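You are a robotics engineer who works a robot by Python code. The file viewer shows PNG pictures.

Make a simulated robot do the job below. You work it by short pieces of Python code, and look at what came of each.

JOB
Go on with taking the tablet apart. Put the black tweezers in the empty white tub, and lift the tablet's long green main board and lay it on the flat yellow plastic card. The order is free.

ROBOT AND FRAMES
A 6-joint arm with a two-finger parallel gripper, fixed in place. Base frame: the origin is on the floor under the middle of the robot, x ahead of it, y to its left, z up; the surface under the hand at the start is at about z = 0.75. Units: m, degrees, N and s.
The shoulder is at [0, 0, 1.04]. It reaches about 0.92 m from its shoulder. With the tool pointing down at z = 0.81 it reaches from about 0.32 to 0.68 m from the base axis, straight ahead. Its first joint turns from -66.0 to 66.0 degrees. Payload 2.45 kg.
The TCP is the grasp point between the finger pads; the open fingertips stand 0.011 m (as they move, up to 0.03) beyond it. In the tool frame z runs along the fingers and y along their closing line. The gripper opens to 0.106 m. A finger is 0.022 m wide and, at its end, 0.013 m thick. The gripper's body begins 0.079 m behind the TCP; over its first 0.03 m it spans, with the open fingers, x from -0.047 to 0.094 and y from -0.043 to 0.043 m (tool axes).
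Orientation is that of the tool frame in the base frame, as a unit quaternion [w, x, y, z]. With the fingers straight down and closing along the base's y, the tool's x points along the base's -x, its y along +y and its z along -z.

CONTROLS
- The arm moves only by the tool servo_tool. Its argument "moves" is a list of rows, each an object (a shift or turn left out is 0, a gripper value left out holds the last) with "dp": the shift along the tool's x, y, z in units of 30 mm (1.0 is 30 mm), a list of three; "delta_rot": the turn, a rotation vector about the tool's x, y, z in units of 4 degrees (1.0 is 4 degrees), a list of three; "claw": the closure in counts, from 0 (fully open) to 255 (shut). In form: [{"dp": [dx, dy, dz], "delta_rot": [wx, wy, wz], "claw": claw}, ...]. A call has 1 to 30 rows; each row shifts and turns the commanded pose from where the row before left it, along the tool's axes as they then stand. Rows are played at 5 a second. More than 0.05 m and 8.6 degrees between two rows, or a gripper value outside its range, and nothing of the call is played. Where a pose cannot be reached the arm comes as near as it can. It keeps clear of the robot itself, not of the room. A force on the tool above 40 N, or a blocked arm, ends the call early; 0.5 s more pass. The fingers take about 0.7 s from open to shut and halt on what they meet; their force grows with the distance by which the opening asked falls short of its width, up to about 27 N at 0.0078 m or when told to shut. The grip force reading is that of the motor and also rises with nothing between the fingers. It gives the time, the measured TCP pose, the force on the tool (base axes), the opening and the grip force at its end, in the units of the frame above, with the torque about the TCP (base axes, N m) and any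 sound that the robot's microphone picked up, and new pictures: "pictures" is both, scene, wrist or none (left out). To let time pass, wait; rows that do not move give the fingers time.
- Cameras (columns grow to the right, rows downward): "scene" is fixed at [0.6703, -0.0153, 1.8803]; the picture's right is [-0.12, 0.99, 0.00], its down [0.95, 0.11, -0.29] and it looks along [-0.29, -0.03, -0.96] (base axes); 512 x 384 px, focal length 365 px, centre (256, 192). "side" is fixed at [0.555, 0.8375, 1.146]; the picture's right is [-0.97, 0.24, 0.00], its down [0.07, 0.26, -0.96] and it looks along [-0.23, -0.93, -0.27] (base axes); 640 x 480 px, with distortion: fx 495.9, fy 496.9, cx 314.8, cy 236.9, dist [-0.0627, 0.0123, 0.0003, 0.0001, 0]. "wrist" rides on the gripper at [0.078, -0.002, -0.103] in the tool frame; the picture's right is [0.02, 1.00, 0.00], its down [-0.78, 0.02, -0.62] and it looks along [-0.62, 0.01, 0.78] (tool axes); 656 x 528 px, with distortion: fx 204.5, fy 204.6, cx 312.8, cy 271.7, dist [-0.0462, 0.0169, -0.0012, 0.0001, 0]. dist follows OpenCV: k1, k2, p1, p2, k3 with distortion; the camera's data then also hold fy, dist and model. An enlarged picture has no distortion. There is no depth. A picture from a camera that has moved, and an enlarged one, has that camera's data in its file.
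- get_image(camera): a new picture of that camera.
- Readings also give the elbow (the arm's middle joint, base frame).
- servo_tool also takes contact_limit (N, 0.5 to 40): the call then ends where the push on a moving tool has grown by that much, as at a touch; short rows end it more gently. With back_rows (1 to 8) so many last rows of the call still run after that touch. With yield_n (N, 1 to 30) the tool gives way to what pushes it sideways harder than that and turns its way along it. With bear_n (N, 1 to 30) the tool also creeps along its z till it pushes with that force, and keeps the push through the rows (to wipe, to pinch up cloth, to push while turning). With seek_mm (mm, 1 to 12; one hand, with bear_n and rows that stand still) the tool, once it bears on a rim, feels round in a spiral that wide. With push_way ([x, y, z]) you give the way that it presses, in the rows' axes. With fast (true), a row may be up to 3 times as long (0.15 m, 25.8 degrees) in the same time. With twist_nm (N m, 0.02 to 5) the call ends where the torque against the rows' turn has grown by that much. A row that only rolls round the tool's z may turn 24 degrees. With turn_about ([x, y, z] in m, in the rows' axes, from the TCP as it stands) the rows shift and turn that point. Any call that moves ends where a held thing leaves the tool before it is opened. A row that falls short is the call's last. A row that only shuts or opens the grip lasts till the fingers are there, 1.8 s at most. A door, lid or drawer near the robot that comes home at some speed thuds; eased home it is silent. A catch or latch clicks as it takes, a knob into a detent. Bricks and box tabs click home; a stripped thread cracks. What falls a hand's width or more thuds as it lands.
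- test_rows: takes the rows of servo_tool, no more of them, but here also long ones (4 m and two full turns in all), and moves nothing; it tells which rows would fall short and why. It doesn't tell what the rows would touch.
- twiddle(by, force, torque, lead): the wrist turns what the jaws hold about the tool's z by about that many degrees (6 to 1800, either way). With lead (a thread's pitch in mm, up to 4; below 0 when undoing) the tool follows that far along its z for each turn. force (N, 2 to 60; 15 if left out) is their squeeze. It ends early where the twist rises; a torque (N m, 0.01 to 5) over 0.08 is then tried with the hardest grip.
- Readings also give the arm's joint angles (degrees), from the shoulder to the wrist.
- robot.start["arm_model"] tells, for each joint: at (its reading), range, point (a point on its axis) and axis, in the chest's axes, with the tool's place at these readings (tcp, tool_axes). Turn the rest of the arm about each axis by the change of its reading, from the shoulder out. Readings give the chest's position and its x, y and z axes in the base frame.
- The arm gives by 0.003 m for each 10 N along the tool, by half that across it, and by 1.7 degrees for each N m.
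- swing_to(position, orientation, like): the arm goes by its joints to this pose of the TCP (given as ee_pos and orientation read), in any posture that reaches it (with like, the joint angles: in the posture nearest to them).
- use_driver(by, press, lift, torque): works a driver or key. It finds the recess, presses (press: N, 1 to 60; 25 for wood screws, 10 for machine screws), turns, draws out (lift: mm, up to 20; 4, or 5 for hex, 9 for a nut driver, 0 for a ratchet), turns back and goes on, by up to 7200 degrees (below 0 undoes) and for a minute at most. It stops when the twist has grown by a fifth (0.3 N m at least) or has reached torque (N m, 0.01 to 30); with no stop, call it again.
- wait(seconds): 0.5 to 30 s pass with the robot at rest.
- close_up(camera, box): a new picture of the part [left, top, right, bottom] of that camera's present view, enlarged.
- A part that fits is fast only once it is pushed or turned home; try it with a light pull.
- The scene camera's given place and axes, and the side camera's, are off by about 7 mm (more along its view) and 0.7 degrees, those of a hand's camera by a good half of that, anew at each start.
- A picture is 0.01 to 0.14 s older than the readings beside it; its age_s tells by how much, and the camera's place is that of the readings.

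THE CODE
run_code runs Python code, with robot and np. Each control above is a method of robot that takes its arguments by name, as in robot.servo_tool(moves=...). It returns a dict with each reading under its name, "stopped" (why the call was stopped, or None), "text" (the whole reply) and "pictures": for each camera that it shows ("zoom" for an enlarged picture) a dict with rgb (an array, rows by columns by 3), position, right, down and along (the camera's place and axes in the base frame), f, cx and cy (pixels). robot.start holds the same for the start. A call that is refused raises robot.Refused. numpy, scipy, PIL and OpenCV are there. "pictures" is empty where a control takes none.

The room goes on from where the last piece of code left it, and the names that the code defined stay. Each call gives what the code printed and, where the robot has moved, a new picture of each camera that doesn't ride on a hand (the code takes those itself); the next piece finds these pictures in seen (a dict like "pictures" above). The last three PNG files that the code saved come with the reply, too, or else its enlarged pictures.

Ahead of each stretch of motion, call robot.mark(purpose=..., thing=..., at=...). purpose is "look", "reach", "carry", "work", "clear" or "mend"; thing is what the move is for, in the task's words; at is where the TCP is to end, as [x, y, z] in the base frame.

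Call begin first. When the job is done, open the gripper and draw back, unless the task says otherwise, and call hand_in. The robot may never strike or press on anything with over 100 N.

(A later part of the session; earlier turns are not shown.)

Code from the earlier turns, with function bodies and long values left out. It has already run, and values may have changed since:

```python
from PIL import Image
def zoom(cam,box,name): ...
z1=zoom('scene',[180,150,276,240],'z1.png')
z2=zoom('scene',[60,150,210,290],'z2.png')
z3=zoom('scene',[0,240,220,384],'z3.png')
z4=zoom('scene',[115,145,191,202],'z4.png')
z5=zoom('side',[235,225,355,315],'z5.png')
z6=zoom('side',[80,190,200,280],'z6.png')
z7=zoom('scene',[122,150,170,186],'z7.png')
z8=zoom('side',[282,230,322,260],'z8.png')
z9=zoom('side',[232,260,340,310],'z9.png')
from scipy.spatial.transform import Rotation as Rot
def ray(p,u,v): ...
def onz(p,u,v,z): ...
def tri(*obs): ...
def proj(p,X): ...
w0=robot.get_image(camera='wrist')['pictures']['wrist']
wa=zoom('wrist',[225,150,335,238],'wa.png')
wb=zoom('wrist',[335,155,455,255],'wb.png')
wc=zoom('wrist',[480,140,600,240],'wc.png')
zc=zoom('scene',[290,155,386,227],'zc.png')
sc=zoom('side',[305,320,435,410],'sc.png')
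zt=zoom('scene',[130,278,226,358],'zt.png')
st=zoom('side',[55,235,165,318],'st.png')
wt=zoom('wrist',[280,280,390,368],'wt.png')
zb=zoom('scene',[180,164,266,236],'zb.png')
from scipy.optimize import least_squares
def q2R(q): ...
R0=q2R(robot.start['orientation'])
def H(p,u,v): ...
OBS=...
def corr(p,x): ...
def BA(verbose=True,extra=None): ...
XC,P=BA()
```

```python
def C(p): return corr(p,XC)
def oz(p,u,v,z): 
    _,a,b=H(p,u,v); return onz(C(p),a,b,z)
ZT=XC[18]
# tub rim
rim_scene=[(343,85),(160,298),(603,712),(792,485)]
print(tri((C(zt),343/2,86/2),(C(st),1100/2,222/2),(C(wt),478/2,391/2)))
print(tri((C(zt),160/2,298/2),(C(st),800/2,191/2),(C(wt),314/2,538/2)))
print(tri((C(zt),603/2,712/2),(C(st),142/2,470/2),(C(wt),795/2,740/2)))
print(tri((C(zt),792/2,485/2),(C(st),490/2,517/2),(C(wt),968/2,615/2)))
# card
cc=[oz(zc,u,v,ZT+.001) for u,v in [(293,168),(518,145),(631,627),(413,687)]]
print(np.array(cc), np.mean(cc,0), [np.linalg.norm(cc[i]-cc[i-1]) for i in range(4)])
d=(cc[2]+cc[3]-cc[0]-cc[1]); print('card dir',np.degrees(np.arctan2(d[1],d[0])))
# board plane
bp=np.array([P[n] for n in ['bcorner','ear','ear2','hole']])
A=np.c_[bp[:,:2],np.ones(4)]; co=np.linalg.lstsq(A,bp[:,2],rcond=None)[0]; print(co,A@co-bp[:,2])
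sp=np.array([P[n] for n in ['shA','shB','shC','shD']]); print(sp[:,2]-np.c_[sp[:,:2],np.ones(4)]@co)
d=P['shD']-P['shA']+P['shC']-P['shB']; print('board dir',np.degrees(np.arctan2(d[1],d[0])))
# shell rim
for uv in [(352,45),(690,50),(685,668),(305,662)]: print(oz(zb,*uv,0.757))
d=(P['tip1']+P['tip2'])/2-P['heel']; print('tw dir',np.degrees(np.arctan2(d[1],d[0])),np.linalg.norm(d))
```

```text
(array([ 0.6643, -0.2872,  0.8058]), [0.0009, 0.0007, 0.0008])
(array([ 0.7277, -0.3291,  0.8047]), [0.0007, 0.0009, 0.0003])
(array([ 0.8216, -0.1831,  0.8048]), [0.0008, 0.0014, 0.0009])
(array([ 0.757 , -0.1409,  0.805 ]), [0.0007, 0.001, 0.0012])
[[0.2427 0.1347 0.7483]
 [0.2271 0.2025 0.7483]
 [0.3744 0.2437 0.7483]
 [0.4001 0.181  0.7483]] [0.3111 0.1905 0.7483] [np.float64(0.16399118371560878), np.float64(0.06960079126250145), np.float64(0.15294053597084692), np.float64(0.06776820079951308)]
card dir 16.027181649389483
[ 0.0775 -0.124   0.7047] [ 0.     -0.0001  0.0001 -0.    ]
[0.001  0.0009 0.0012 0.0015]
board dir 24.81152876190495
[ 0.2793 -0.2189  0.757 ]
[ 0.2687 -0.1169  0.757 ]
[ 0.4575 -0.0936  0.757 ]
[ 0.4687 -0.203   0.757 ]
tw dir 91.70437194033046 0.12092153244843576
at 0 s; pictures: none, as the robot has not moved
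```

```python
g1=zoom('side',[270,30,390,125],'g1.png')
g2=zoom('scene',[92,48,188,120],'g2.png')
g3=zoom('wrist',[100,210,300,420],'g3.png')
for n in ['g1.png','g2.png']:
    im=Image.open(n); im=im.resize((im.width*2,im.height*2),Image.LANCZOS); im.save(n)
g1['cam']='side'; g2['cam']='scene'; g3['cam']='wrist'; g3['Rt']=R0
T0=np.array(robot.start['ee_pos'])
print(proj(C(g1),T0)*2,proj(C(g2),T0)*2)
```

```text
[544.511  831.9927] [591.2844 553.1523]
at 0 s; pictures: g3.png, g1.png, g2.png
```

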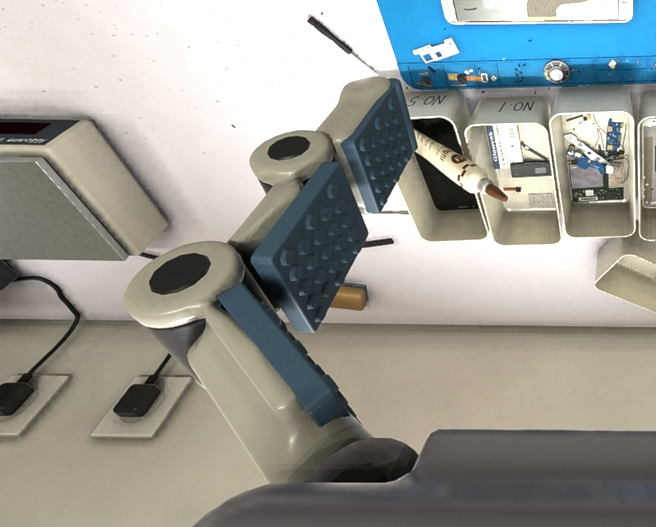

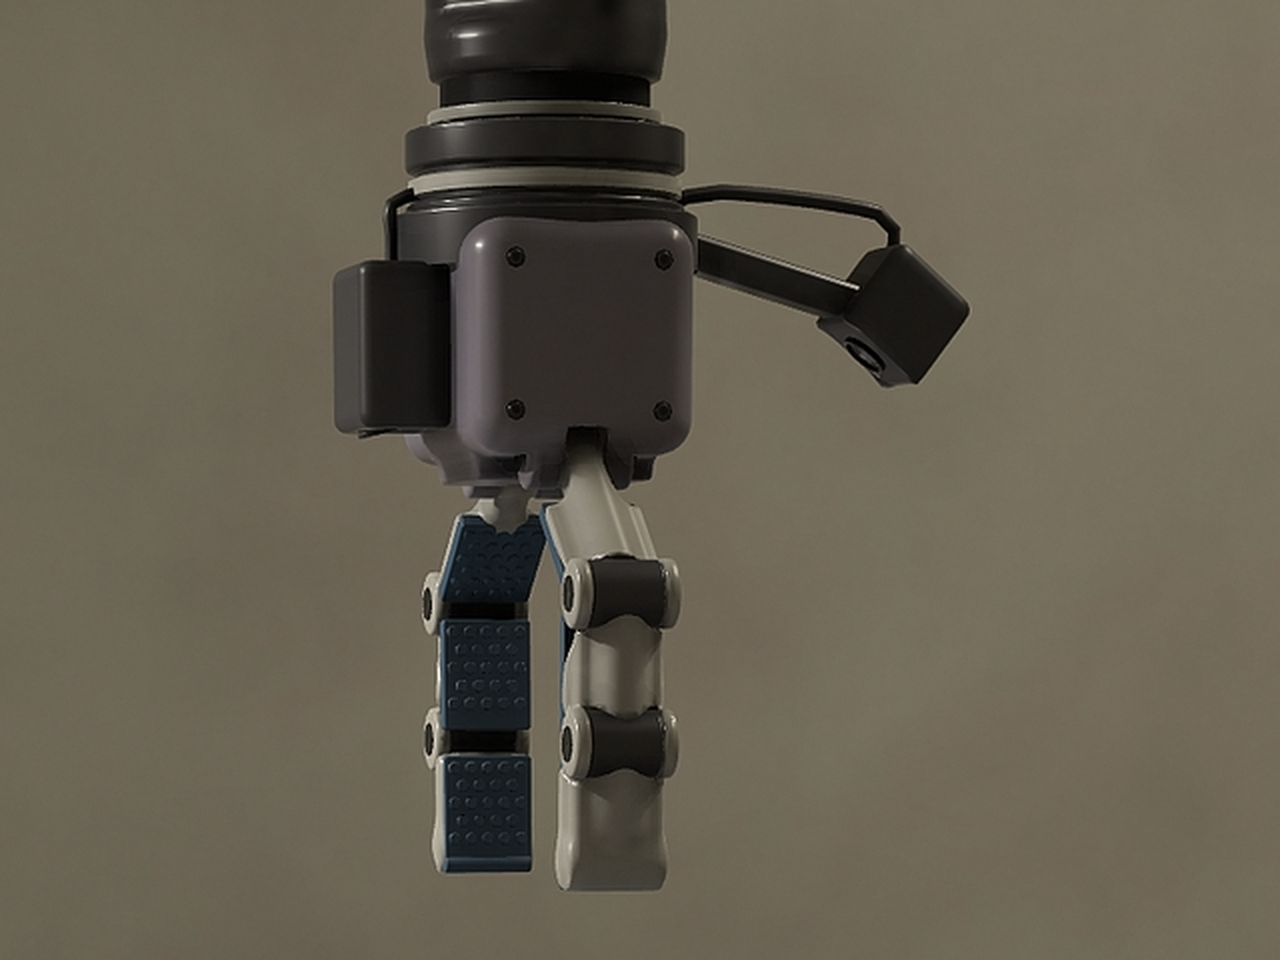

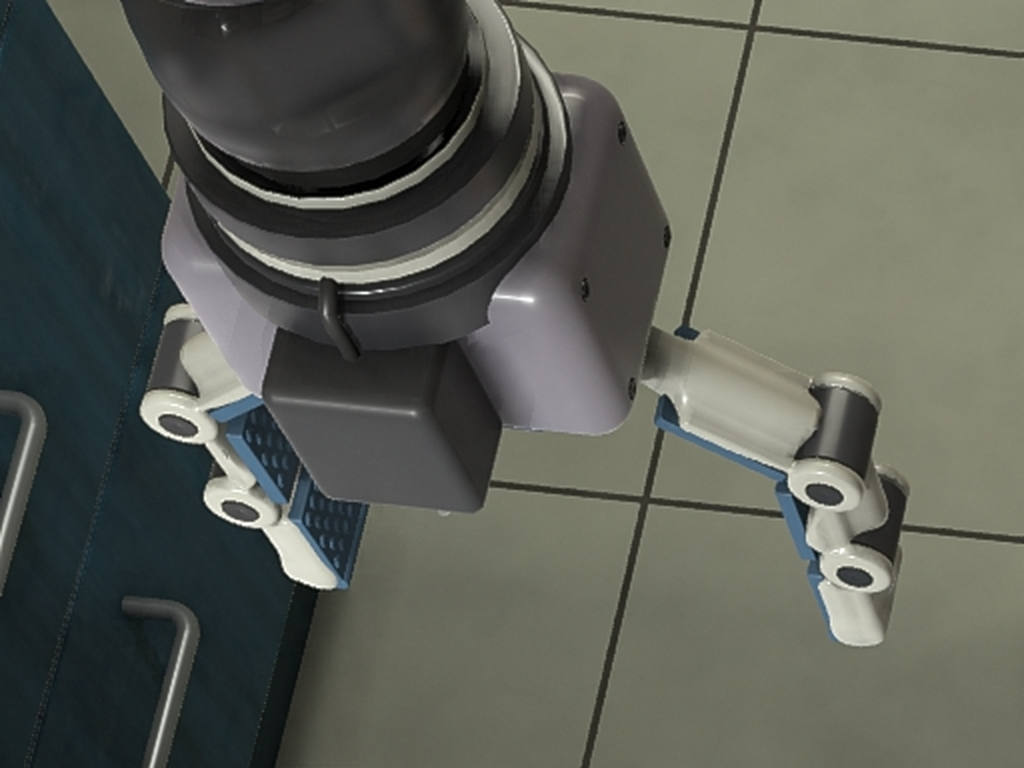

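```python
def HC(p,u,v):
    _,a,b=H(p,u,v); return (C(p),a,b)
L={'Lcap1':[HC(g2,177,425),HC(g1,427,603)],'Lcap2':[HC(g2,238,511),HC(g1,428,743)],
'Rcap1':[HC(g2,823,493),HC(g1,570,595)],'Rcap2':[HC(g2,855,576),HC(g1,568,746)],
'Ltip-x':[HC(g2,345,588),HC(g1,447,868),(C(g3),416,148)],
'Ltip+x':[HC(g1,531,868),(C(g3),398,79)],
'Lpad0+x':[HC(g1,530,757),(C(g3),355,143)],
'Lpad0-x':[HC(g1,447,757),(C(g3),381,211)],
'screw1':[HC(g2,585,288),HC(g1,515,257)],'screw2':[HC(g2,622,132),HC(g1,664,259)],
'screw3':[HC(g2,632,388),HC(g1,515,409)],'screw4':[HC(g2,667,236),HC(g1,662,410)],
}
for n,o in L.items():
    X,e=tri(*o); print(n,R0.T@(X-T0),e)
```

```text
Lcap1 [-0.0114 -0.0687 -0.0538] [0.0008, 0.0008]
Lcap2 [-0.0112 -0.0687 -0.0204] [0.001, 0.001]
Rcap1 [-0.0108  0.0652 -0.0531] [0.0008, 0.0008]
Rcap2 [-0.011   0.0646 -0.0208] [0.0008, 0.0008]
Ltip-x [-0.0103 -0.0558  0.0094] [0.0006, 0.0005, 0.0004]
Ltip+x [ 0.0113 -0.056   0.0101] [0.0002, 0.0002]
Lpad0+x [ 0.0109 -0.0564 -0.0167] [0.0001, 0.0001]
Lpad0-x [-0.0102 -0.0563 -0.0167] [0.0001, 0.0001]
screw1 [-0.0161  0.0379 -0.1259] [0.0012, 0.0012]
screw2 [ 0.0182  0.0381 -0.1261] [0.001, 0.001]
screw3 [-0.0162  0.0379 -0.0937] [0.001, 0.001]
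screw4 [ 0.018   0.038  -0.0939] [0.001, 0.001]
at 0 s; pictures: none, as the robot has not moved
```

```python
OBS.update({'Lcap1':[H(g2,177,425),H(g1,427,603)],'Lcap2':[H(g2,238,511),H(g1,428,743)],
'Rcap1':[H(g2,823,493),H(g1,570,595)],'Rcap2':[H(g2,855,576),H(g1,568,746)],
'Ltip-x':[H(g2,345,588),H(g1,447,868),(g3,416,148)],
'Ltip+x':[H(g1,531,868),(g3,398,79)],
'screw1':[H(g2,585,288),H(g1,515,257)],'screw2':[H(g2,622,132),H(g1,664,259)],
'screw3':[H(g2,632,388),H(g1,515,409)],'screw4':[H(g2,667,236),H(g1,662,410)]})
def extra0(x,P):
    t=lambda n:R0.T@(P[n]-T0)
    return [(t('Lcap1')[1]+t('Rcap1')[1])/2/0.0006,(t('Lcap2')[1]+t('Rcap2')[1])/2/0.0006,
      sum(t('screw%d'%i)[0] for i in (1,2,3,4))/4/0.0006,(t('Ltip-x')[0]+t('Ltip+x')[0])/2/0.0006,
      ((t('Ltip-x')[2]+t('Ltip+x')[2])/2-0.0105)/0.001]
XC,P=BA(extra=extra0); ZT=XC[18]
zr=tri((C(zt),343/2,86/2),(C(st),1100/2,222/2),(C(wt),478/2,391/2))[0][2]; print('rim z',zr)
E={k:np.array([oz(zt,*a,zr),oz(zt,*b,zr)]) for k,(a,b) in dict(near=((400,117),(770,447)),far=((175,335),(575,702)),e0=((315,100),(170,268)),e1=((785,515),(635,698))).items()}
d=E['near'][1]-E['near'][0]+E['far'][1]-E['far'][0]; ta=d/np.linalg.norm(d); tn=np.array([ta[1],-ta[0],0])
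print(np.degrees(np.arctan2(ta[1],ta[0])))
a0,a1=(E['e0']@ta).mean(),(E['e1']@ta).mean(); n0,n1=(E['near']@tn).mean(),(E['far']@tn).mean()
TC=ta*(a0+a1)/2+tn*(n0+n1)/2; print('tub centre',TC,'len',a1-a0,'wid',n1-n0)
for uv in [(240,315),(620,665),(365,122),(238,275)]:
    X=oz(zt,*uv,ZT+.002)-TC; print(X@ta,X@tn)
print('lamp',tri((robot.start['pictures']['scene'],5,315),(robot.start['pictures']['side'],205,20)))
```

```text
cam [[ 0.0012 -0.002  -0.0166  0.0027 -0.0029 -0.0009]
 [ 0.0046  0.0038 -0.0008 -0.0021 -0.0018 -0.0015]
 [ 0.0004  0.0014 -0.0018 -0.0002 -0.0017 -0.0049]] table 0.7476718788018046 cost 14.204524412987741
tip1 [ 0.293  -0.3607  0.7598] [0.0001, 0.0001, 0.0001]
tip2 [ 0.284  -0.3611  0.7597] [0.0001, 0.0002, 0.0002]
heel [ 0.2921 -0.4814  0.7633] [0.0001, 0.0001, 0.0002]
sh1 [ 0.2932 -0.4058  0.7641] [0.0001, 0.0001, 0.0002]
sh2 [ 0.2867 -0.4062  0.7643] [0.0001, 0.0001, 0.0]
ybit [ 0.2473 -0.4803  0.7479] [0.0002, 0.0001, 0.0003]
T_spot [ 0.2531 -0.4953  0.7477] [0.0001, 0.0, 0.0001]
T_spot2 [ 0.2421 -0.4055  0.7477] [0.0001, 0.0001, 0.0]
clip1 [ 0.2762 -0.4414  0.7564] [0.0001, 0.0001, 0.0]
clip2 [ 0.2749 -0.3919  0.7564] [0.0001, 0.0001, 0.0]
bcorner [ 0.2829 -0.1949  0.7513] [0.0, 0.0001, 0.0001]
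ear [ 0.3112 -0.2575  0.7614] [0.0002, 0.0001, 0.0001]
ear2 [ 0.3209 -0.2531  0.7614] [0.0004, 0.0002, 0.0002]
spk [ 0.2978 -0.1382  0.7517] [0.0003, 0.0003, 0.0004]
bbit [ 0.4112 -0.0694  0.7482] [0.0001, 0.0001, 0.0]
hole [ 0.3506 -0.18    0.7548] [0.0002, 0.0001, 0.0002]
shA [ 0.3733 -0.1896  0.7588] [0.0002, 0.0004, 0.0004]
shB [ 0.3585 -0.1616  0.7541] [0.0002, 0.0003, 0.0003]
shC [ 0.3894 -0.1477  0.7551] [0.0002, 0.0003, 0.0003]
shD [ 0.4035 -0.1752  0.7599] [0.0003, 0.0003, 0.0004]
vib [ 0.4374 -0.1711  0.76  ] [0.0003, 0.0002, 0.0003]
gold [ 0.4411 -0.138   0.7568] [0.0001, 0.0, 0.0001]
mic [ 0.4362 -0.1237  0.7552] [0.0002, 0.0001, 0.0001]
strip1 [ 0.3876 -0.1387  0.7528] [0.0002, 0.0003, 0.0003]
strip2 [ 0.4251 -0.1231  0.753 ] [0.0001, 0.0001, 0.0002]
dongle [ 0.4786 -0.1434  0.76  ] [0.0001, 0.0001]
T_c1 [0.2712 0.2667 0.7477] [0.0001, 0.0001, 0.0001]
T_c2 [0.2158 0.1331 0.7476] [0.0002, 0.0001, 0.0002]
T_c3 [0.2614 0.079  0.7476] [0.0, 0.0001, 0.0001]
T_c4 [0.2405 0.0572 0.7477] [0.0002, 0.0001, 0.0001]
T_c5 [0.2116 0.0882 0.7477] [0.0002, 0.0001, 0.0001]
cardmark [0.345  0.1703 0.7486] [0.0002, 0.0002, 0.0001]
Lcap1 [ 0.2662 -0.3872  1.1669] [0.0, 0.0]
Lcap2 [ 0.266  -0.387   1.1337] [0.0002, 0.0002]
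Rcap1 [ 0.2656 -0.2536  1.1663] [0.0001, 0.0001]
Rcap2 [ 0.2658 -0.254   1.1341] [0.0, 0.0]
Ltip-x [ 0.265  -0.3744  1.1039] [0.0003, 0.0004, 0.0002]
Ltip+x [ 0.2428 -0.3744  1.1034] [0.0002, 0.0002]
screw1 [ 0.2709 -0.2807  1.2389] [0.0002, 0.0002]
screw2 [ 0.2367 -0.2807  1.239 ] [0.0, 0.0]
screw3 [ 0.271  -0.2807  1.2068] [0.0001, 0.0001]
screw4 [ 0.2368 -0.2807  1.2069] [0.0001, 0.0001]
rim z 0.8065860263449294
57.72743788284831
tub centre [ 0.7423 -0.2329  0.    ] len 0.18090899730729726 wid 0.08455851769924316
-0.0772521076644852 0.03755759048012546
0.07762515663271256 0.03810994443942864
-0.08662442510713889 -0.0273696503298616
-0.08573866942767232 0.029588012601304305
lamp (array([ 0.6176, -0.36  ,  1.3275]), [0.1114, 0.1114])
at 0 s; pictures: none, as the robot has not moved
```

```python
def Rz(a): return Rot.from_euler('z',a,degrees=True).as_matrix()
def Rdown(az): return Rz(az-180)@R0      # tool x at azimuth az, fingers down
def lean(R,deg,az):                        # fingers point outward toward azimuth az
    ax=np.array([np.sin(np.radians(az)),-np.cos(np.radians(az)),0]); return Rot.from_rotvec(ax*np.radians(deg)).as_matrix()@R
def rows_from(p,R,poses):
    rows=[]
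    for q,Q,c in poses:
        r={'dp':(R.T@(q-p)/0.03).tolist(),'delta_rot':(np.degrees(Rot.from_matrix(R.T@Q).as_rotvec())/4).tolist()}
        if c is not None: r['claw']=float(c)
        rows.append(r); p,R=q,Q
    return rows
cur=dict(p=T0.copy(),R=R0.copy())
for dn in [0,0.01]:
  for th in [16,19,22,25,28]:
    R=lean(Rdown(237.7),th,-25); tip=TC+tn*dn-ta*0.01+[0,0,0.756]; p=tip-R[:,2]*0.03
    mid=p+[0,0,0.08]
    r=robot.test_rows(moves=rows_from(T0,R0,[(mid,R,None),(p,R,None)]))
    print(dn,th,r['text'][:400].replace('\n',' | '))
_=zoom('side',[0,0,260,195],'up.png')
```

```text
0 16 would fall short: row 1, 2 (row 1: joint 2 at its end (1 is at the shoulder); short by 0.008 m and 1.0 degrees; no clear posture reaches the last pose from here; it does with the tool turned by [-16.0, -25.0, -1.0] degrees about the base axes)
0 19 would fall short: row 2 (row 2: joint 2 at its end (1 is at the shoulder); short by 0.01 m and 0.0 degrees; no clear posture reaches the last pose from here; it does with the tool turned by [-8.0, -13.0, -1.0] degrees about the base axes)
0 22 every row is in reach
0 25 every row is in reach
0 28 every row is in reach
0.01 16 would fall short: row 1, 2 (row 1: joint 2 at its end (1 is at the shoulder); short by 0.023 m and 2.0 degrees; no clear posture reaches the last pose from here; it does with the tool turned by [-16.0, -25.0, -1.0] degrees about the base axes)
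0.01 19 would fall short: row 2 (row 2: joint 2 at its end (1 is at the shoulder); short by 0.07 m and 0.0 degrees; no clear posture reaches the last pose from here; it does with the tool turned by [-16.0, -25.0, -1.0] degrees about the base axes)
0.01 22 every row is in reach
0.01 25 every row is in reach
0.01 28 every row is in reach
at 0 s; pictures: scene, side, up.png
```

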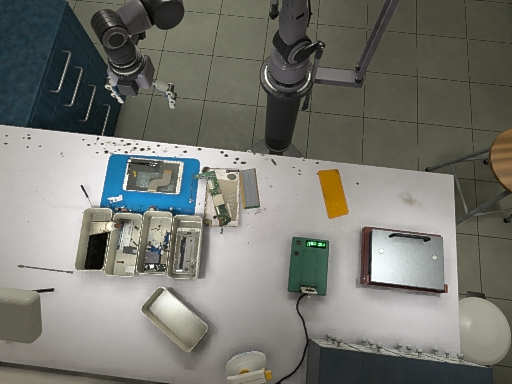

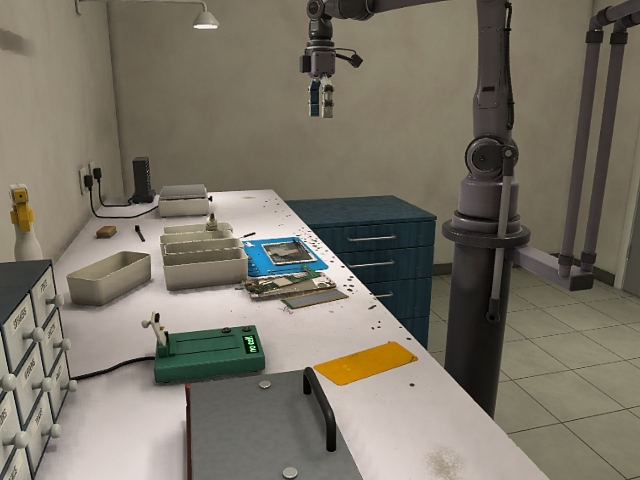

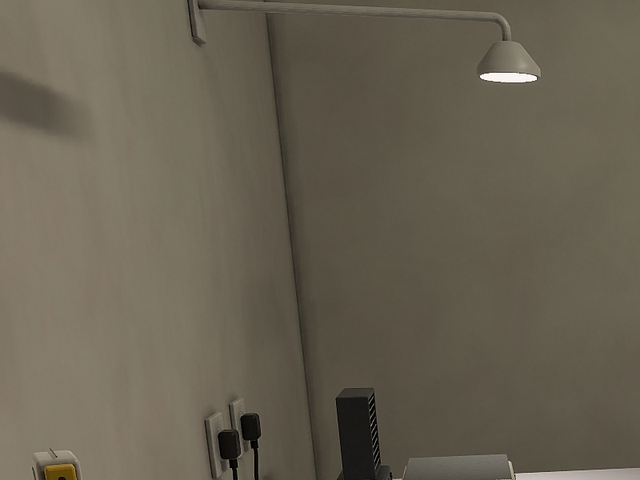

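```python
def mj(t): return t*t*(3-2*t)
def line(p0,R0_,p1,R1,n=None,c0=None,c1=None,vmax=0.042,wmax=8.0,ease=mj):
    rv=Rot.from_matrix(R0_.T@R1).as_rotvec()
    if n is None: n=int(max(2,np.ceil(1.5*np.linalg.norm(p1-p0)/vmax),np.ceil(1.5*np.degrees(np.linalg.norm(rv))/wmax)))
    out=[]
    for i in range(1,n+1):
        s=ease(i/n)
        c=None if c1 is None else (c1 if c0 is None else c0+(c1-c0)*min(1,i/(0.7*n)))
        out.append((p0+(p1-p0)*s,R0_@Rot.from_rotvec(rv*s).as_matrix(),c))
    return out
last={}
def show(r):
    global last
    last=r
    print({k:r.get(k) for k in ['stopped','time','ee_pos','orientation','wrist_force','ft_torque','finger_gap','gripper_force','joint angles']})
    extra=[l for l in r['text'].split('\n') if not any(l.startswith(k) for k in ['time','ee_pos','orientation','wrist_force','ft_torque','finger_gap','gripper_force','joint','elbow','chest'])]
    if extra: print(extra)
def play(poses,**kw):
    rows=rows_from(cur['p'],cur['R'],poses)
    r=robot.servo_tool(moves=rows,**kw); show(r)
    pm,Rm=np.array(r['ee_pos']),q2R(r['orientation'])
    print('err',pm-poses[-1][0],np.degrees(Rot.from_matrix(Rm@poses[-1][1].T).as_rotvec()))
    cur['p'],cur['R']=pm,Rm
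    return r
def wz(box,name,k=2):
    p=zoom('wrist',box,name); p['cam']='wrist'; p['Rt']=q2R(last['orientation']); p['T']=np.array(last['ee_pos'])
    if k>1:
        im=Image.open(name); im.resize((im.width*k,im.height*k),Image.LANCZOS).save(name)
    return p
def fz(cam,box,name,k=2):
    p=zoom(cam,box,name); p['cam']=cam
    if k>1:
        im=Image.open(name); im.resize((im.width*k,im.height*k),Image.LANCZOS).save(name)
    return p
tipm=(P['tip1']+P['tip2'])/2; td=tipm-P['heel']; td[2]=0; td/=np.linalg.norm(td)
G=P['heel']+td*0.052; print(G)
Rt=Rdown(np.degrees(np.arctan2(td[1],td[0]))+180)
hover=np.array([G[0],G[1],0.835])
poses=line(cur['p'],cur['R'],hover,Rt,c0=0,c1=195)
print(len(poses),robot.test_rows(moves=rows_from(cur['p'],cur['R'],poses))['text'])
robot.mark(purpose='reach',thing='black tweezers',at=[G[0],G[1],0.788])
r=play(poses,pictures='wrist')
Image.fromarray(r['pictures']['wrist']['rgb']).save('w1.png')
w1=wz([243,190,393,340],'w1z.png')
s1=fz('side',[262,190,352,262],'s1.png')
```

```text
[ 0.2905 -0.4294  0.7633]
18 every row is in reach
{'stopped': None, 'time': 4.1, 'ee_pos': [0.2901, -0.4285, 0.8335], 'orientation': [0.003, 0.717, -0.697, 0.0], 'wrist_force': [0.3, -0.4, -0.2], 'ft_torque': [-0.02, 0.0, -0.03], 'finger_gap': 0.0254, 'gripper_force': 0.1, 'joint angles': [55.8, 43.8, 0.0, 135.5, -0.2, 90.1, -147.4]}
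err [-0.0004  0.0009 -0.0015] [-0.2467  0.2394 -0.0999]
at 4 s; pictures: scene, side, w1.png, w1z.png, s1.png
```

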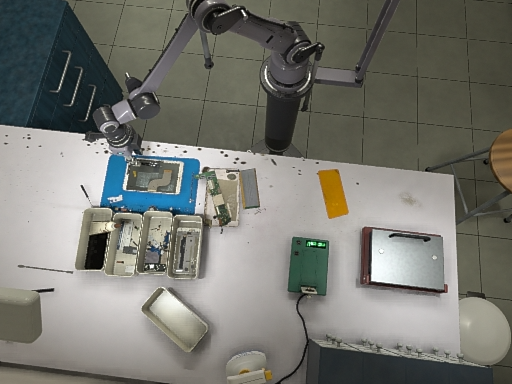

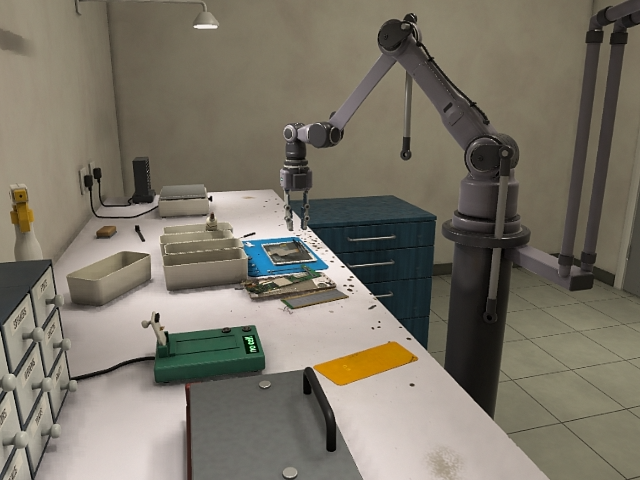

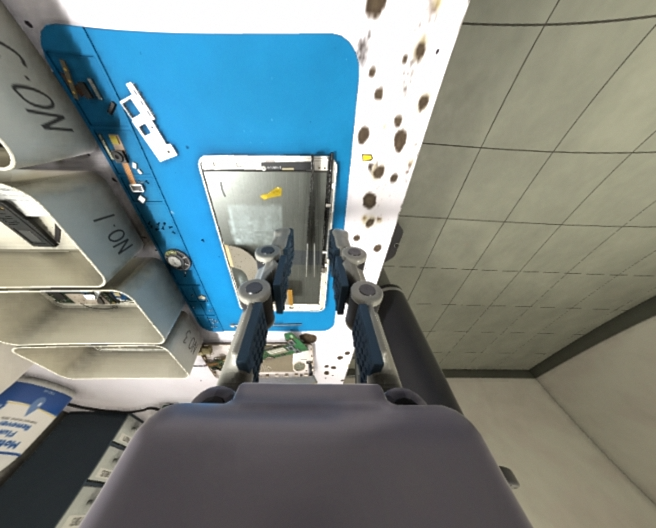

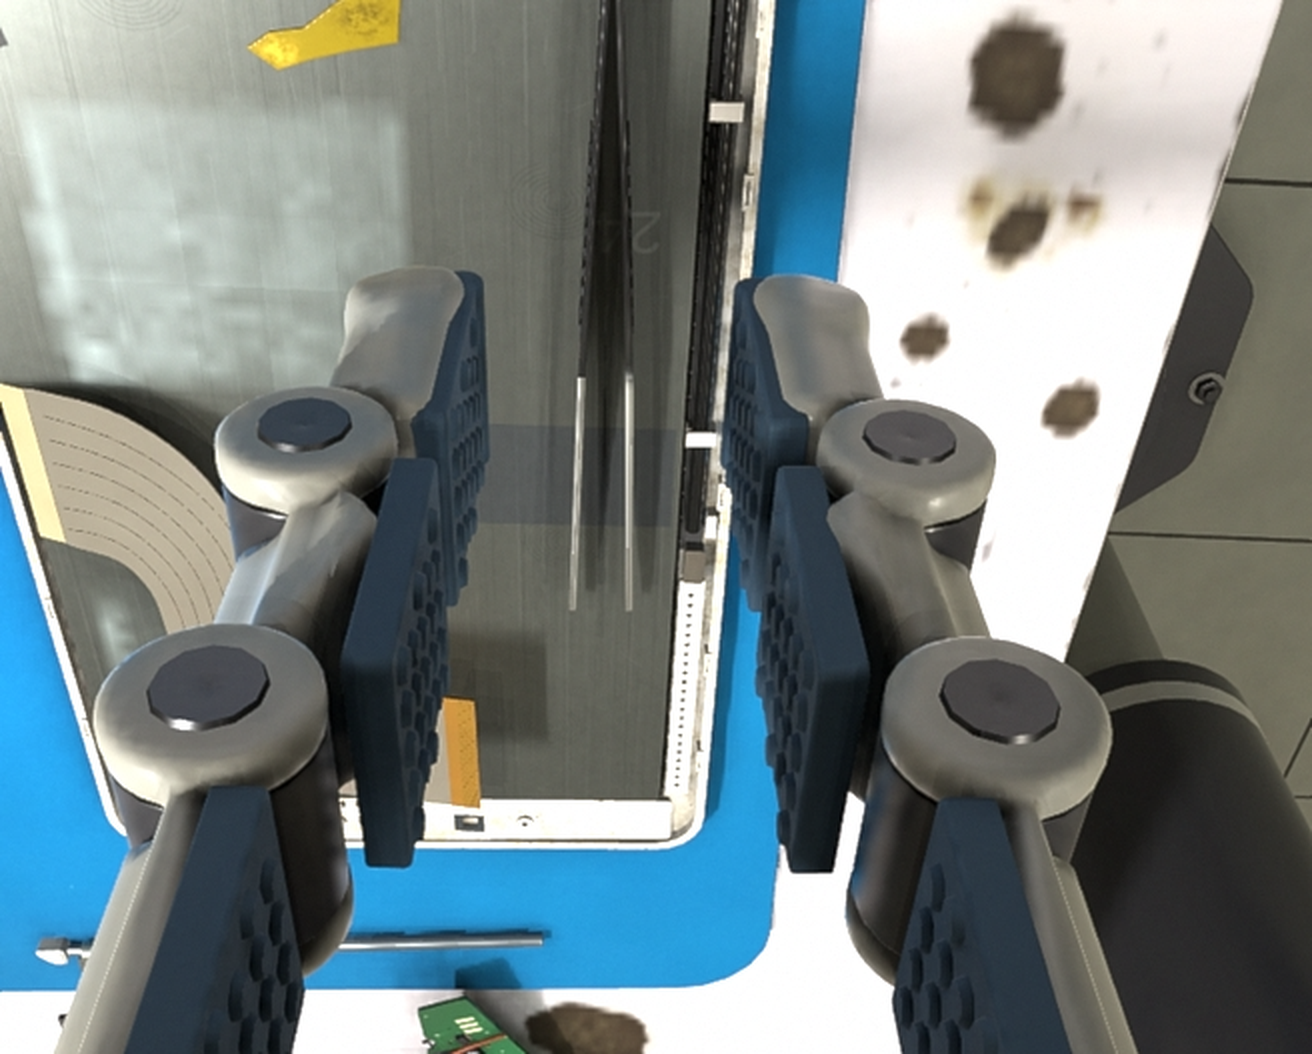

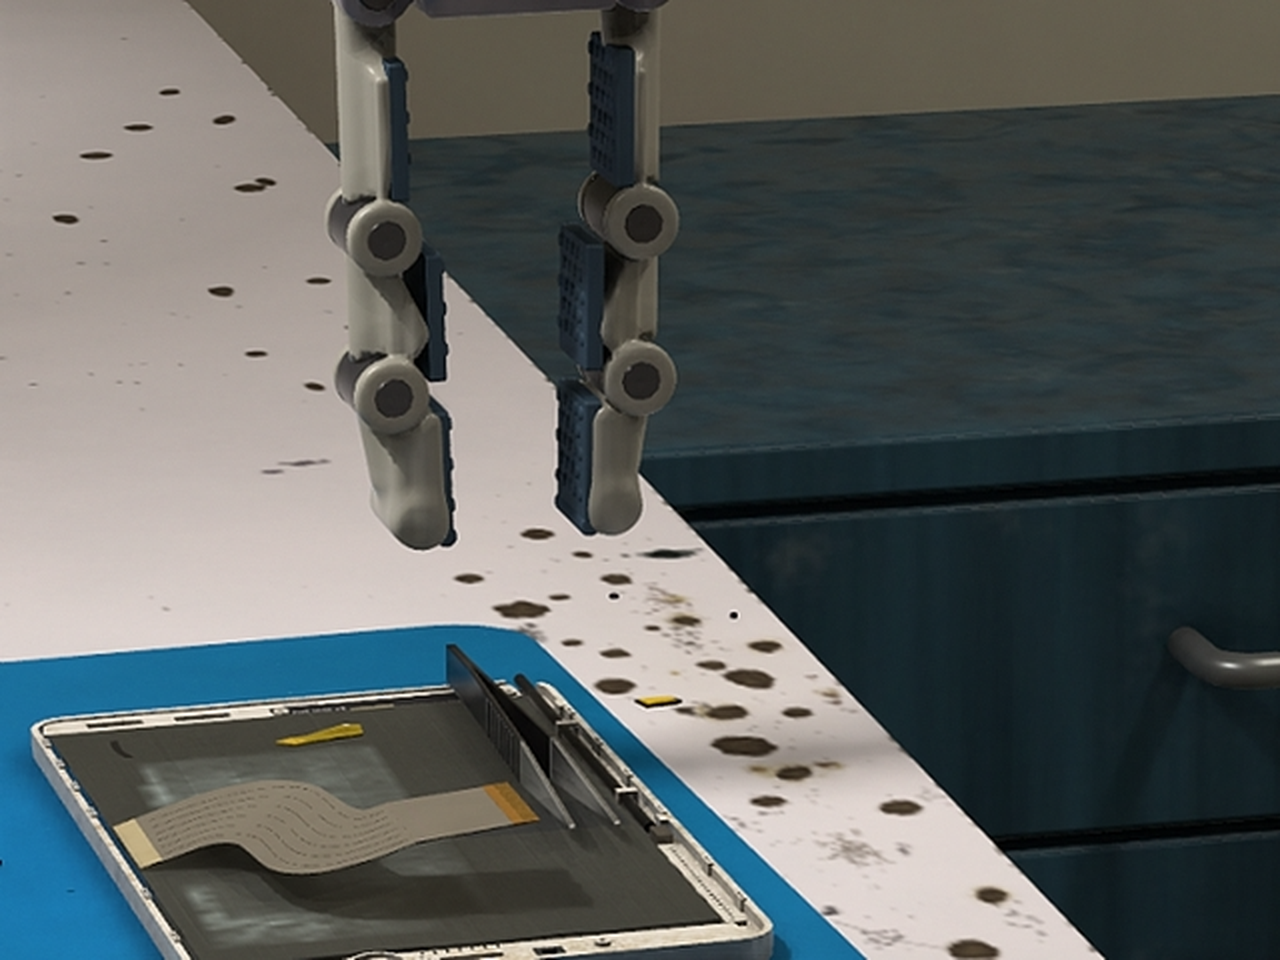

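```python
OBS['tip1'].append(H(w1,573,610)); OBS['tip2'].append(H(w1,629,610))
OBS['sh1'].append(H(w1,582,378)); OBS['sh2'].append(H(w1,629,375))
OBS['clip1'].append(H(w1,726,112)); OBS['clip2'].append(H(w1,700,440))
OBS['T_spot2'].append(H(w1,1070,408))
OBS['ear'].append(H(w1,464,997)); OBS['ear2'].append(H(w1,419,1007))
OBS['ytape']=[H(z7,275,572),H(wa,371,595),H(w1,249,47),H(s1,278,742)]
OBS['grey']=[H(z7,783,472),H(wa,743,469)]
OBS['grey2']=[H(z7,663,463),H(wa,645,469)]
OBS['rodend']=[H(zb,192,84),H(wb,46,292),H(w1,544,939),H(z9,920,264)]
OBS['rimA']=[H(z8,697,503),H(w1,749,190),H(wa,407,229),H(z7,462,188)]
XC,P=BA(extra=extra0,verbose=False); ZT=XC[18]
print(XC[:18].reshape(3,6),ZT)
for n in ['tip1','tip2','sh1','sh2','heel','clip1','clip2','ytape','grey','grey2','rimA','ear','ear2','rodend','T_spot2']: print(n,P[n],tri(*[(C(p),u,v) for p,u,v in OBS[n]])[1])
def hit_plane(p,u,v,pt,n):
    _,a,b=H(p,u,v); o,d=ray(C(p),a,b); return o+d*((pt-o)@n)/(d@n)
T1,R1=w1['T'],w1['Rt']
for nm,uv,xo in [('capL1',(387,240),-0.013),('capR1',(644,224),-0.013),('capL2',(393,398),-0.013),('capR2',(641,380),-0.013),('padL',(449,545),-0.011),('padR',(590,534),-0.011),('tipL',(420,548),-0.009),('tipR',(612,534),-0.009)]:
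    print(nm,R1.T@(hit_plane(s1,*uv,T1+R1[:,0]*xo,R1[:,0])-T1))
for nm,uv,xo in [('capL1',(209,686),0.013),('capR1',(1001,699),0.013),('capL2',(303,423),0.013),('capR2',(909,436),0.013),('padL',(478,273),0.011),('padR',(741,281),0.011),('tipL',(410,267),0.009),('tipR',(805,275),0.009)]:
    print(nm,R1.T@(hit_plane(w1,*uv,T1+R1[:,0]*xo,R1[:,0])-T1))
for n in ['tip1','tip2','sh1','sh2','heel','clip1','rimA']: print(n,R1.T@(P[n]-T1))
```

```text
[[-0.0028 -0.0056 -0.0234  0.0033 -0.0036 -0.0003]
 [ 0.0018 -0.0074  0.0005 -0.001  -0.0024 -0.0009]
 [-0.0015  0.0002 -0.0004 -0.0022 -0.0015 -0.0057]] 0.7517426334300232
tip1 [ 0.2936 -0.3605  0.7632] [0.0001, 0.0001, 0.0001, 0.0001]
tip2 [ 0.2846 -0.3609  0.7631] [0.0001, 0.0002, 0.0002, 0.0001]
sh1 [ 0.2938 -0.4054  0.7671] [0.0002, 0.0, 0.0002, 0.0002]
sh2 [ 0.2873 -0.406   0.7669] [0.0002, 0.0002, 0.0003, 0.0004]
heel [ 0.2927 -0.4799  0.7665] [0.0002, 0.0001, 0.0001]
clip1 [ 0.2769 -0.4407  0.7594] [0.0001, 0.0001, 0.0002, 0.0002]
clip2 [ 0.2757 -0.3914  0.7597] [0.0002, 0.0001, 0.0, 0.0001]
ytape [ 0.3367 -0.4453  0.7585] [0.0003, 0.0004, 0.0005, 0.0004]
grey [ 0.3118 -0.3732  0.7587] [0.0002, 0.0002]
grey2 [ 0.3124 -0.3912  0.7584] [0.0001, 0.0001]
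rimA [ 0.2728 -0.4298  0.7582] [0.0003, 0.0003, 0.0006, 0.0003]
ear [ 0.3118 -0.2584  0.7647] [0.0003, 0.0002, 0.0001, 0.0005]
ear2 [ 0.3213 -0.2542  0.7644] [0.0003, 0.0004, 0.0001, 0.0003]
rodend [ 0.2961 -0.2652  0.7549] [0.0005, 0.0008, 0.0004, 0.0003]
T_spot2 [ 0.2426 -0.4032  0.7529] [0.0063, 0.0074, 0.0038, 0.0163]
capL1 [-0.013  -0.0276 -0.0354]
capR1 [-0.013   0.0243 -0.0352]
capL2 [-0.013  -0.0271 -0.0036]
capR2 [-0.013   0.0234 -0.0035]
padL [-0.011  -0.0159  0.0279]
padR [-0.011   0.0131  0.0279]
tipL [-0.009  -0.0214  0.0286]
tipR [-0.009   0.0181  0.0288]
capL1 [ 0.013  -0.0277 -0.0348]
capR1 [ 0.013   0.025  -0.0348]
capL2 [ 0.013  -0.027  -0.0027]
capR2 [ 0.013   0.024  -0.0027]
padL [ 0.011  -0.0149  0.0293]
padR [0.011  0.0121 0.0289]
tipL [ 0.009  -0.0225  0.0343]
tipR [0.009  0.0195 0.0345]
tip1 [-0.0682 -0.0057  0.07  ]
tip2 [-0.068   0.0033  0.0702]
sh1 [-0.0233 -0.0046  0.0663]
sh2 [-0.0229  0.0018  0.0665]
heel [ 0.0512 -0.0015  0.0672]
clip1 [0.0115 0.0132 0.0742]
rimA [0.0005 0.017  0.0754]
at 4 s; pictures: none, as the robot has not moved
```

```python
OBS['T_spot2'].pop()
s1b=s1
def extra1(x,P):
    out=extra0(x,P)
    def hp(p,u,v,xo):
        _,a,b=H(p,u,v); o,d=ray(corr(p,x),a,b); pt=T1+R1[:,0]*xo; n=R1[:,0]
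        return R1.T@(o+d*((pt-o)@n)/(d@n)-T1)
    for a,b in [((209,686),(1001,699)),((303,423),(909,436))]:
        A_,B_=hp(w1,*a,0.0125),hp(w1,*b,0.0125); out+= [(A_[1]+B_[1])/2/0.0004]
    zs=[]
    for a,b in [((387,240),(644,224)),((393,398),(641,380))]:
        A_,B_=hp(s1,*a,-0.0125),hp(s1,*b,-0.0125); out+= [(A_[1]+B_[1])/2/0.0005]; zs.append((A_[2]+B_[2])/2)
    zw=[(hp(w1,*a,0.0125)[2]+hp(w1,*b,0.0125)[2])/2 for a,b in [((209,686),(1001,699)),((303,423),(909,436))]]
    out+=[(zs[0]-zw[0])/0.001,(zs[1]-zw[1])/0.001]
    return out
XC,P=BA(extra=extra1,verbose=False); ZT=XC[18]
print(XC[:18].reshape(3,6),ZT)
for n in ['tip1','tip2','sh1','sh2','heel','clip1','clip2','ytape','grey','grey2','rimA','ear','ear2','rodend','T_spot2']: print(n,P[n],tri(*[(C(p),u,v) for p,u,v in OBS[n]])[1])
for nm,uv,xo in [('capL1',(387,240),-0.0125),('capR1',(644,224),-0.0125),('capL2',(393,398),-0.0125),('capR2',(641,380),-0.0125),('padL',(449,545),-0.011),('padR',(590,534),-0.011),('tipL',(420,548),-0.009),('tipR',(612,534),-0.009)]:
    print(nm,R1.T@(hit_plane(s1,*uv,T1+R1[:,0]*xo,R1[:,0])-T1))
for nm,uv,xo in [('capL1',(209,686),0.0125),('capR1',(1001,699),0.0125),('capL2',(303,423),0.0125),('capR2',(909,436),0.0125),('padL',(478,273),0.011),('padR',(741,281),0.011)]:
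    print(nm,R1.T@(hit_plane(w1,*uv,T1+R1[:,0]*xo,R1[:,0])-T1))
for n in ['tip1','tip2','sh1','sh2','heel','clip1','rimA']: print(n,R1.T@(P[n]-T1))
```

```text
[[-0.0004 -0.005  -0.0214  0.0033 -0.0027 -0.0031]
 [ 0.0055 -0.0027 -0.0018 -0.0024 -0.0009 -0.0034]
 [-0.0017  0.0018 -0.0008 -0.0004  0.0016 -0.0032]] 0.7493377665842601
tip1 [ 0.2926 -0.36    0.7619] [0.0002, 0.0002, 0.0001, 0.0002]
tip2 [ 0.2836 -0.3603  0.7618] [0.0002, 0.0003, 0.0002, 0.0002]
sh1 [ 0.2928 -0.405   0.7658] [0.0001, 0.0001, 0.0002, 0.0001]
sh2 [ 0.2862 -0.4056  0.7656] [0.0001, 0.0002, 0.0002, 0.0003]
heel [ 0.2916 -0.4799  0.7651] [0.0001, 0.0001, 0.0001]
clip1 [ 0.2757 -0.4405  0.7581] [0.0001, 0.0001, 0.0002, 0.0002]
clip2 [ 0.2746 -0.391   0.7584] [0.0001, 0.0002, 0.0, 0.0001]
ytape [ 0.3358 -0.4452  0.7571] [0.0003, 0.0003, 0.0006, 0.0005]
grey [ 0.311  -0.3728  0.7571] [0.0002, 0.0002]
grey2 [ 0.3115 -0.391   0.7568] [0.0001, 0.0001]
rimA [ 0.2715 -0.4296  0.7568] [0.0003, 0.0003, 0.0007, 0.0002]
ear [ 0.3112 -0.2576  0.7633] [0.0003, 0.0003, 0.0001, 0.0005]
ear2 [ 0.3207 -0.2533  0.7631] [0.0003, 0.0003, 0.0002, 0.0002]
rodend [ 0.2954 -0.2644  0.7535] [0.0006, 0.0009, 0.0004, 0.0002]
T_spot2 [ 0.242  -0.4046  0.7494] [0.0001, 0.0001, 0.0]
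capL1 [-0.0125 -0.0266 -0.0341]
capR1 [-0.0125  0.0256 -0.0339]
capL2 [-0.0125 -0.0261 -0.0021]
capR2 [-0.0125  0.0247 -0.0022]
padL [-0.011  -0.0149  0.0293]
padR [-0.011   0.0142  0.0293]
tipL [-0.009  -0.0203  0.03  ]
tipR [-0.009   0.0193  0.0302]
capL1 [ 0.0125 -0.0266 -0.0345]
capR1 [ 0.0125  0.0266 -0.0344]
capL2 [ 0.0125 -0.026  -0.0018]
capR2 [ 0.0125  0.0255 -0.002 ]
padL [ 0.011  -0.0137  0.0296]
padR [0.011  0.0134 0.0291]
tip1 [-0.0687 -0.0048  0.0713]
tip2 [-0.0686  0.0042  0.0714]
sh1 [-0.0237 -0.0036  0.0676]
sh2 [-0.0233  0.0029  0.0678]
heel [ 0.0512 -0.0003  0.0686]
clip1 [0.0112 0.0144 0.0755]
rimA [0.0002 0.0182 0.0768]
at 4 s; pictures: none, as the robot has not moved
```

```python
tgt=cur['p']+cur['R']@np.array([0,-0.0003,0.0435])
poses=line(cur['p'],cur['R'],tgt,cur['R'],n=8,c0=195,c1=207)
robot.mark(purpose='reach',thing='black tweezers',at=tgt.tolist())
r=play(poses,contact_limit=3)
w2=wz([258,180,368,290],'w2z.png')
s2=fz('side',[276,222,328,261],'s2.png')
```

```text
{'stopped': None, 'time': 6.4, 'ee_pos': [0.2916, -0.4293, 0.7905], 'orientation': [0.003, 0.717, -0.697, 0.0], 'wrist_force': [0.4, 0.2, 0.5], 'ft_torque': [0.0, 0.0, 0.0], 'finger_gap': 0.0201, 'gripper_force': 0.0, 'joint angles': [55.8, 49.8, 0.0, 141.2, -0.2, 90.0, -147.4]}
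err [ 0.0014 -0.0006  0.0005] [0. 0. 0.]
at 6 s; pictures: scene, side, w2z.png, s2.png
```

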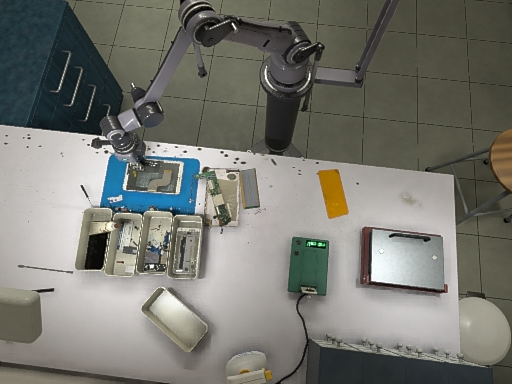

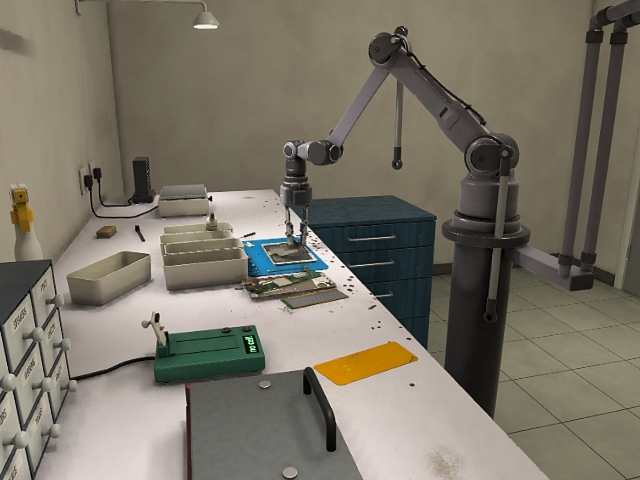

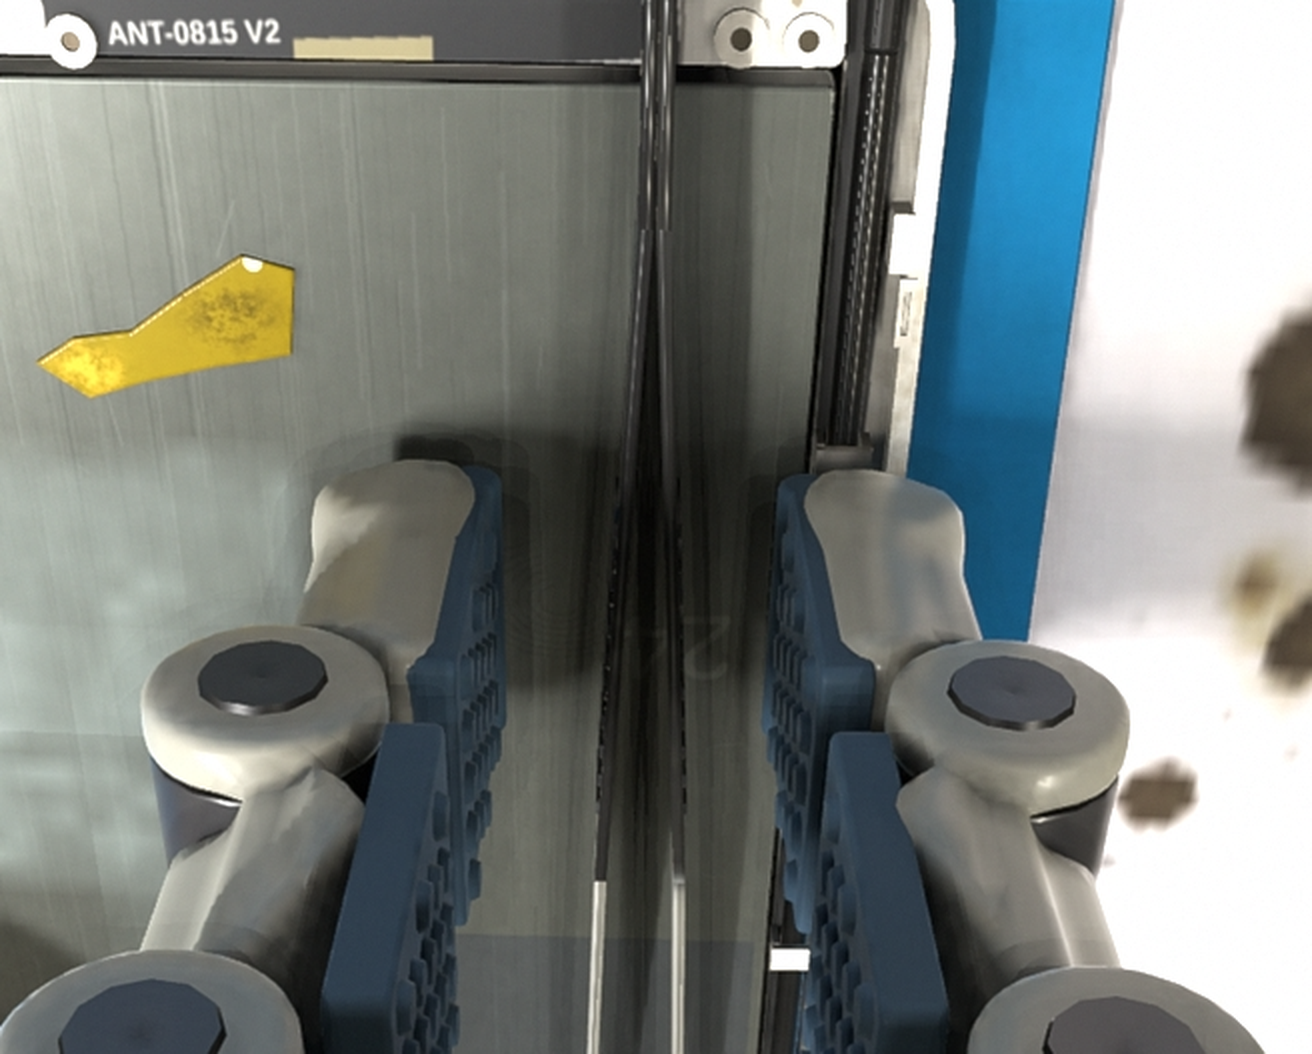

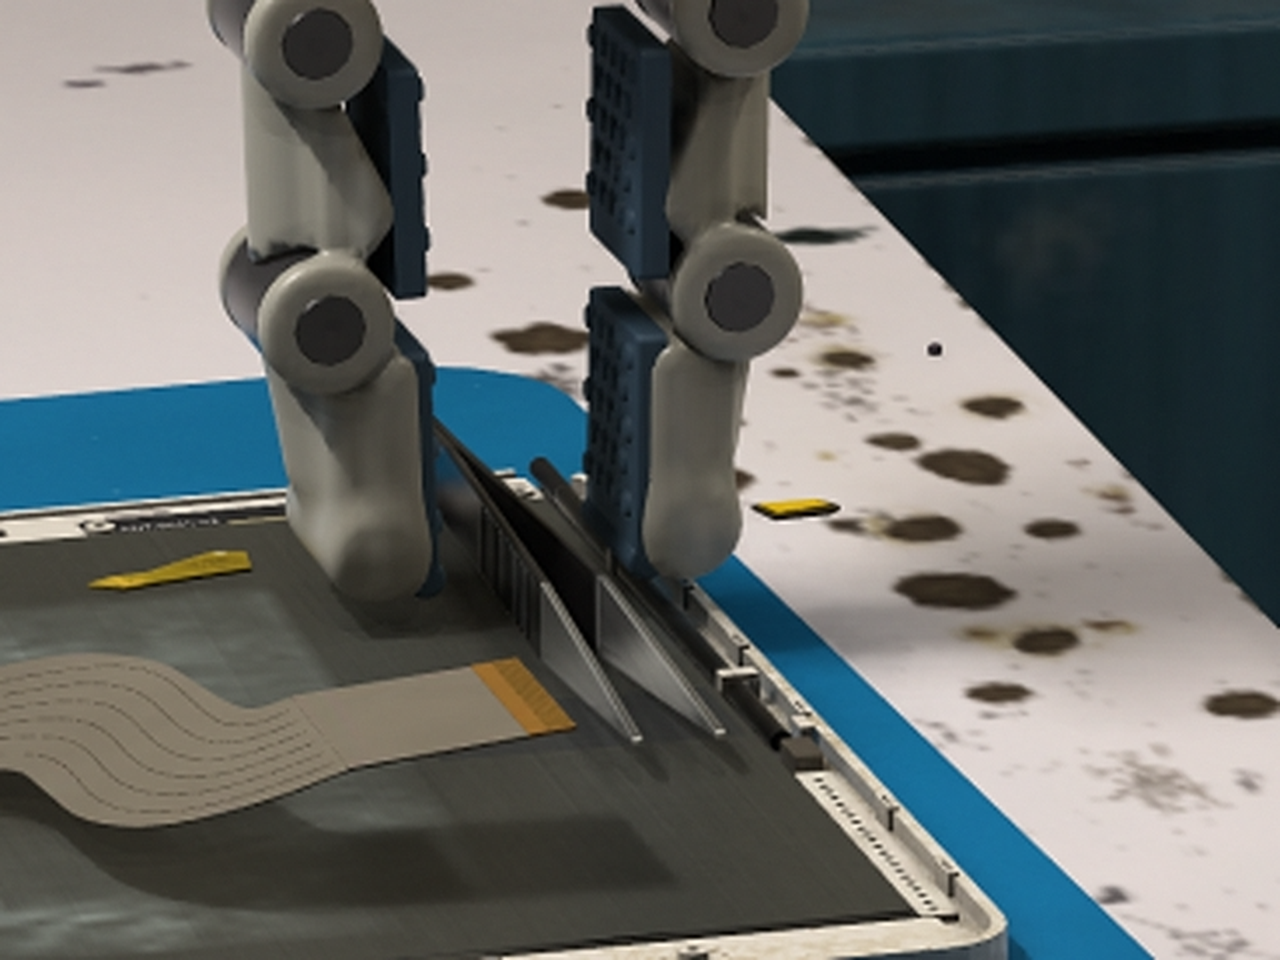

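```python
robot.mark(purpose='reach',thing='black tweezers',at=(cur['p']-[0,0,0.0015]).tolist())
p=cur['p']; R=cur['R']
r=play([(p+R[:,2]*0.0008,R,228),(p+R[:,2]*0.0015,R,255),(p+R[:,2]*0.0015,R,255)])
w3=wz([258,180,368,290],'w3z.png')
s3=fz('side',[276,222,328,261],'s3.png')
```

```text
{'stopped': None, 'time': 7.2, 'ee_pos': [0.2901, -0.4296, 0.7905], 'orientation': [0.004, 0.717, -0.697, 0.0], 'wrist_force': [-0.6, -0.2, 1.4], 'ft_torque': [-0.05, 0.0, 0.0], 'finger_gap': 0.0034, 'gripper_force': 27.8, 'joint angles': [55.7, 49.9, 0.0, 141.3, -0.3, 90.0, -147.3]}
err [-0.0015 -0.0003  0.0015] [-0.0822  0.0799 -0.    ]
at 7 s; pictures: scene, side, w3z.png, s3.png
```

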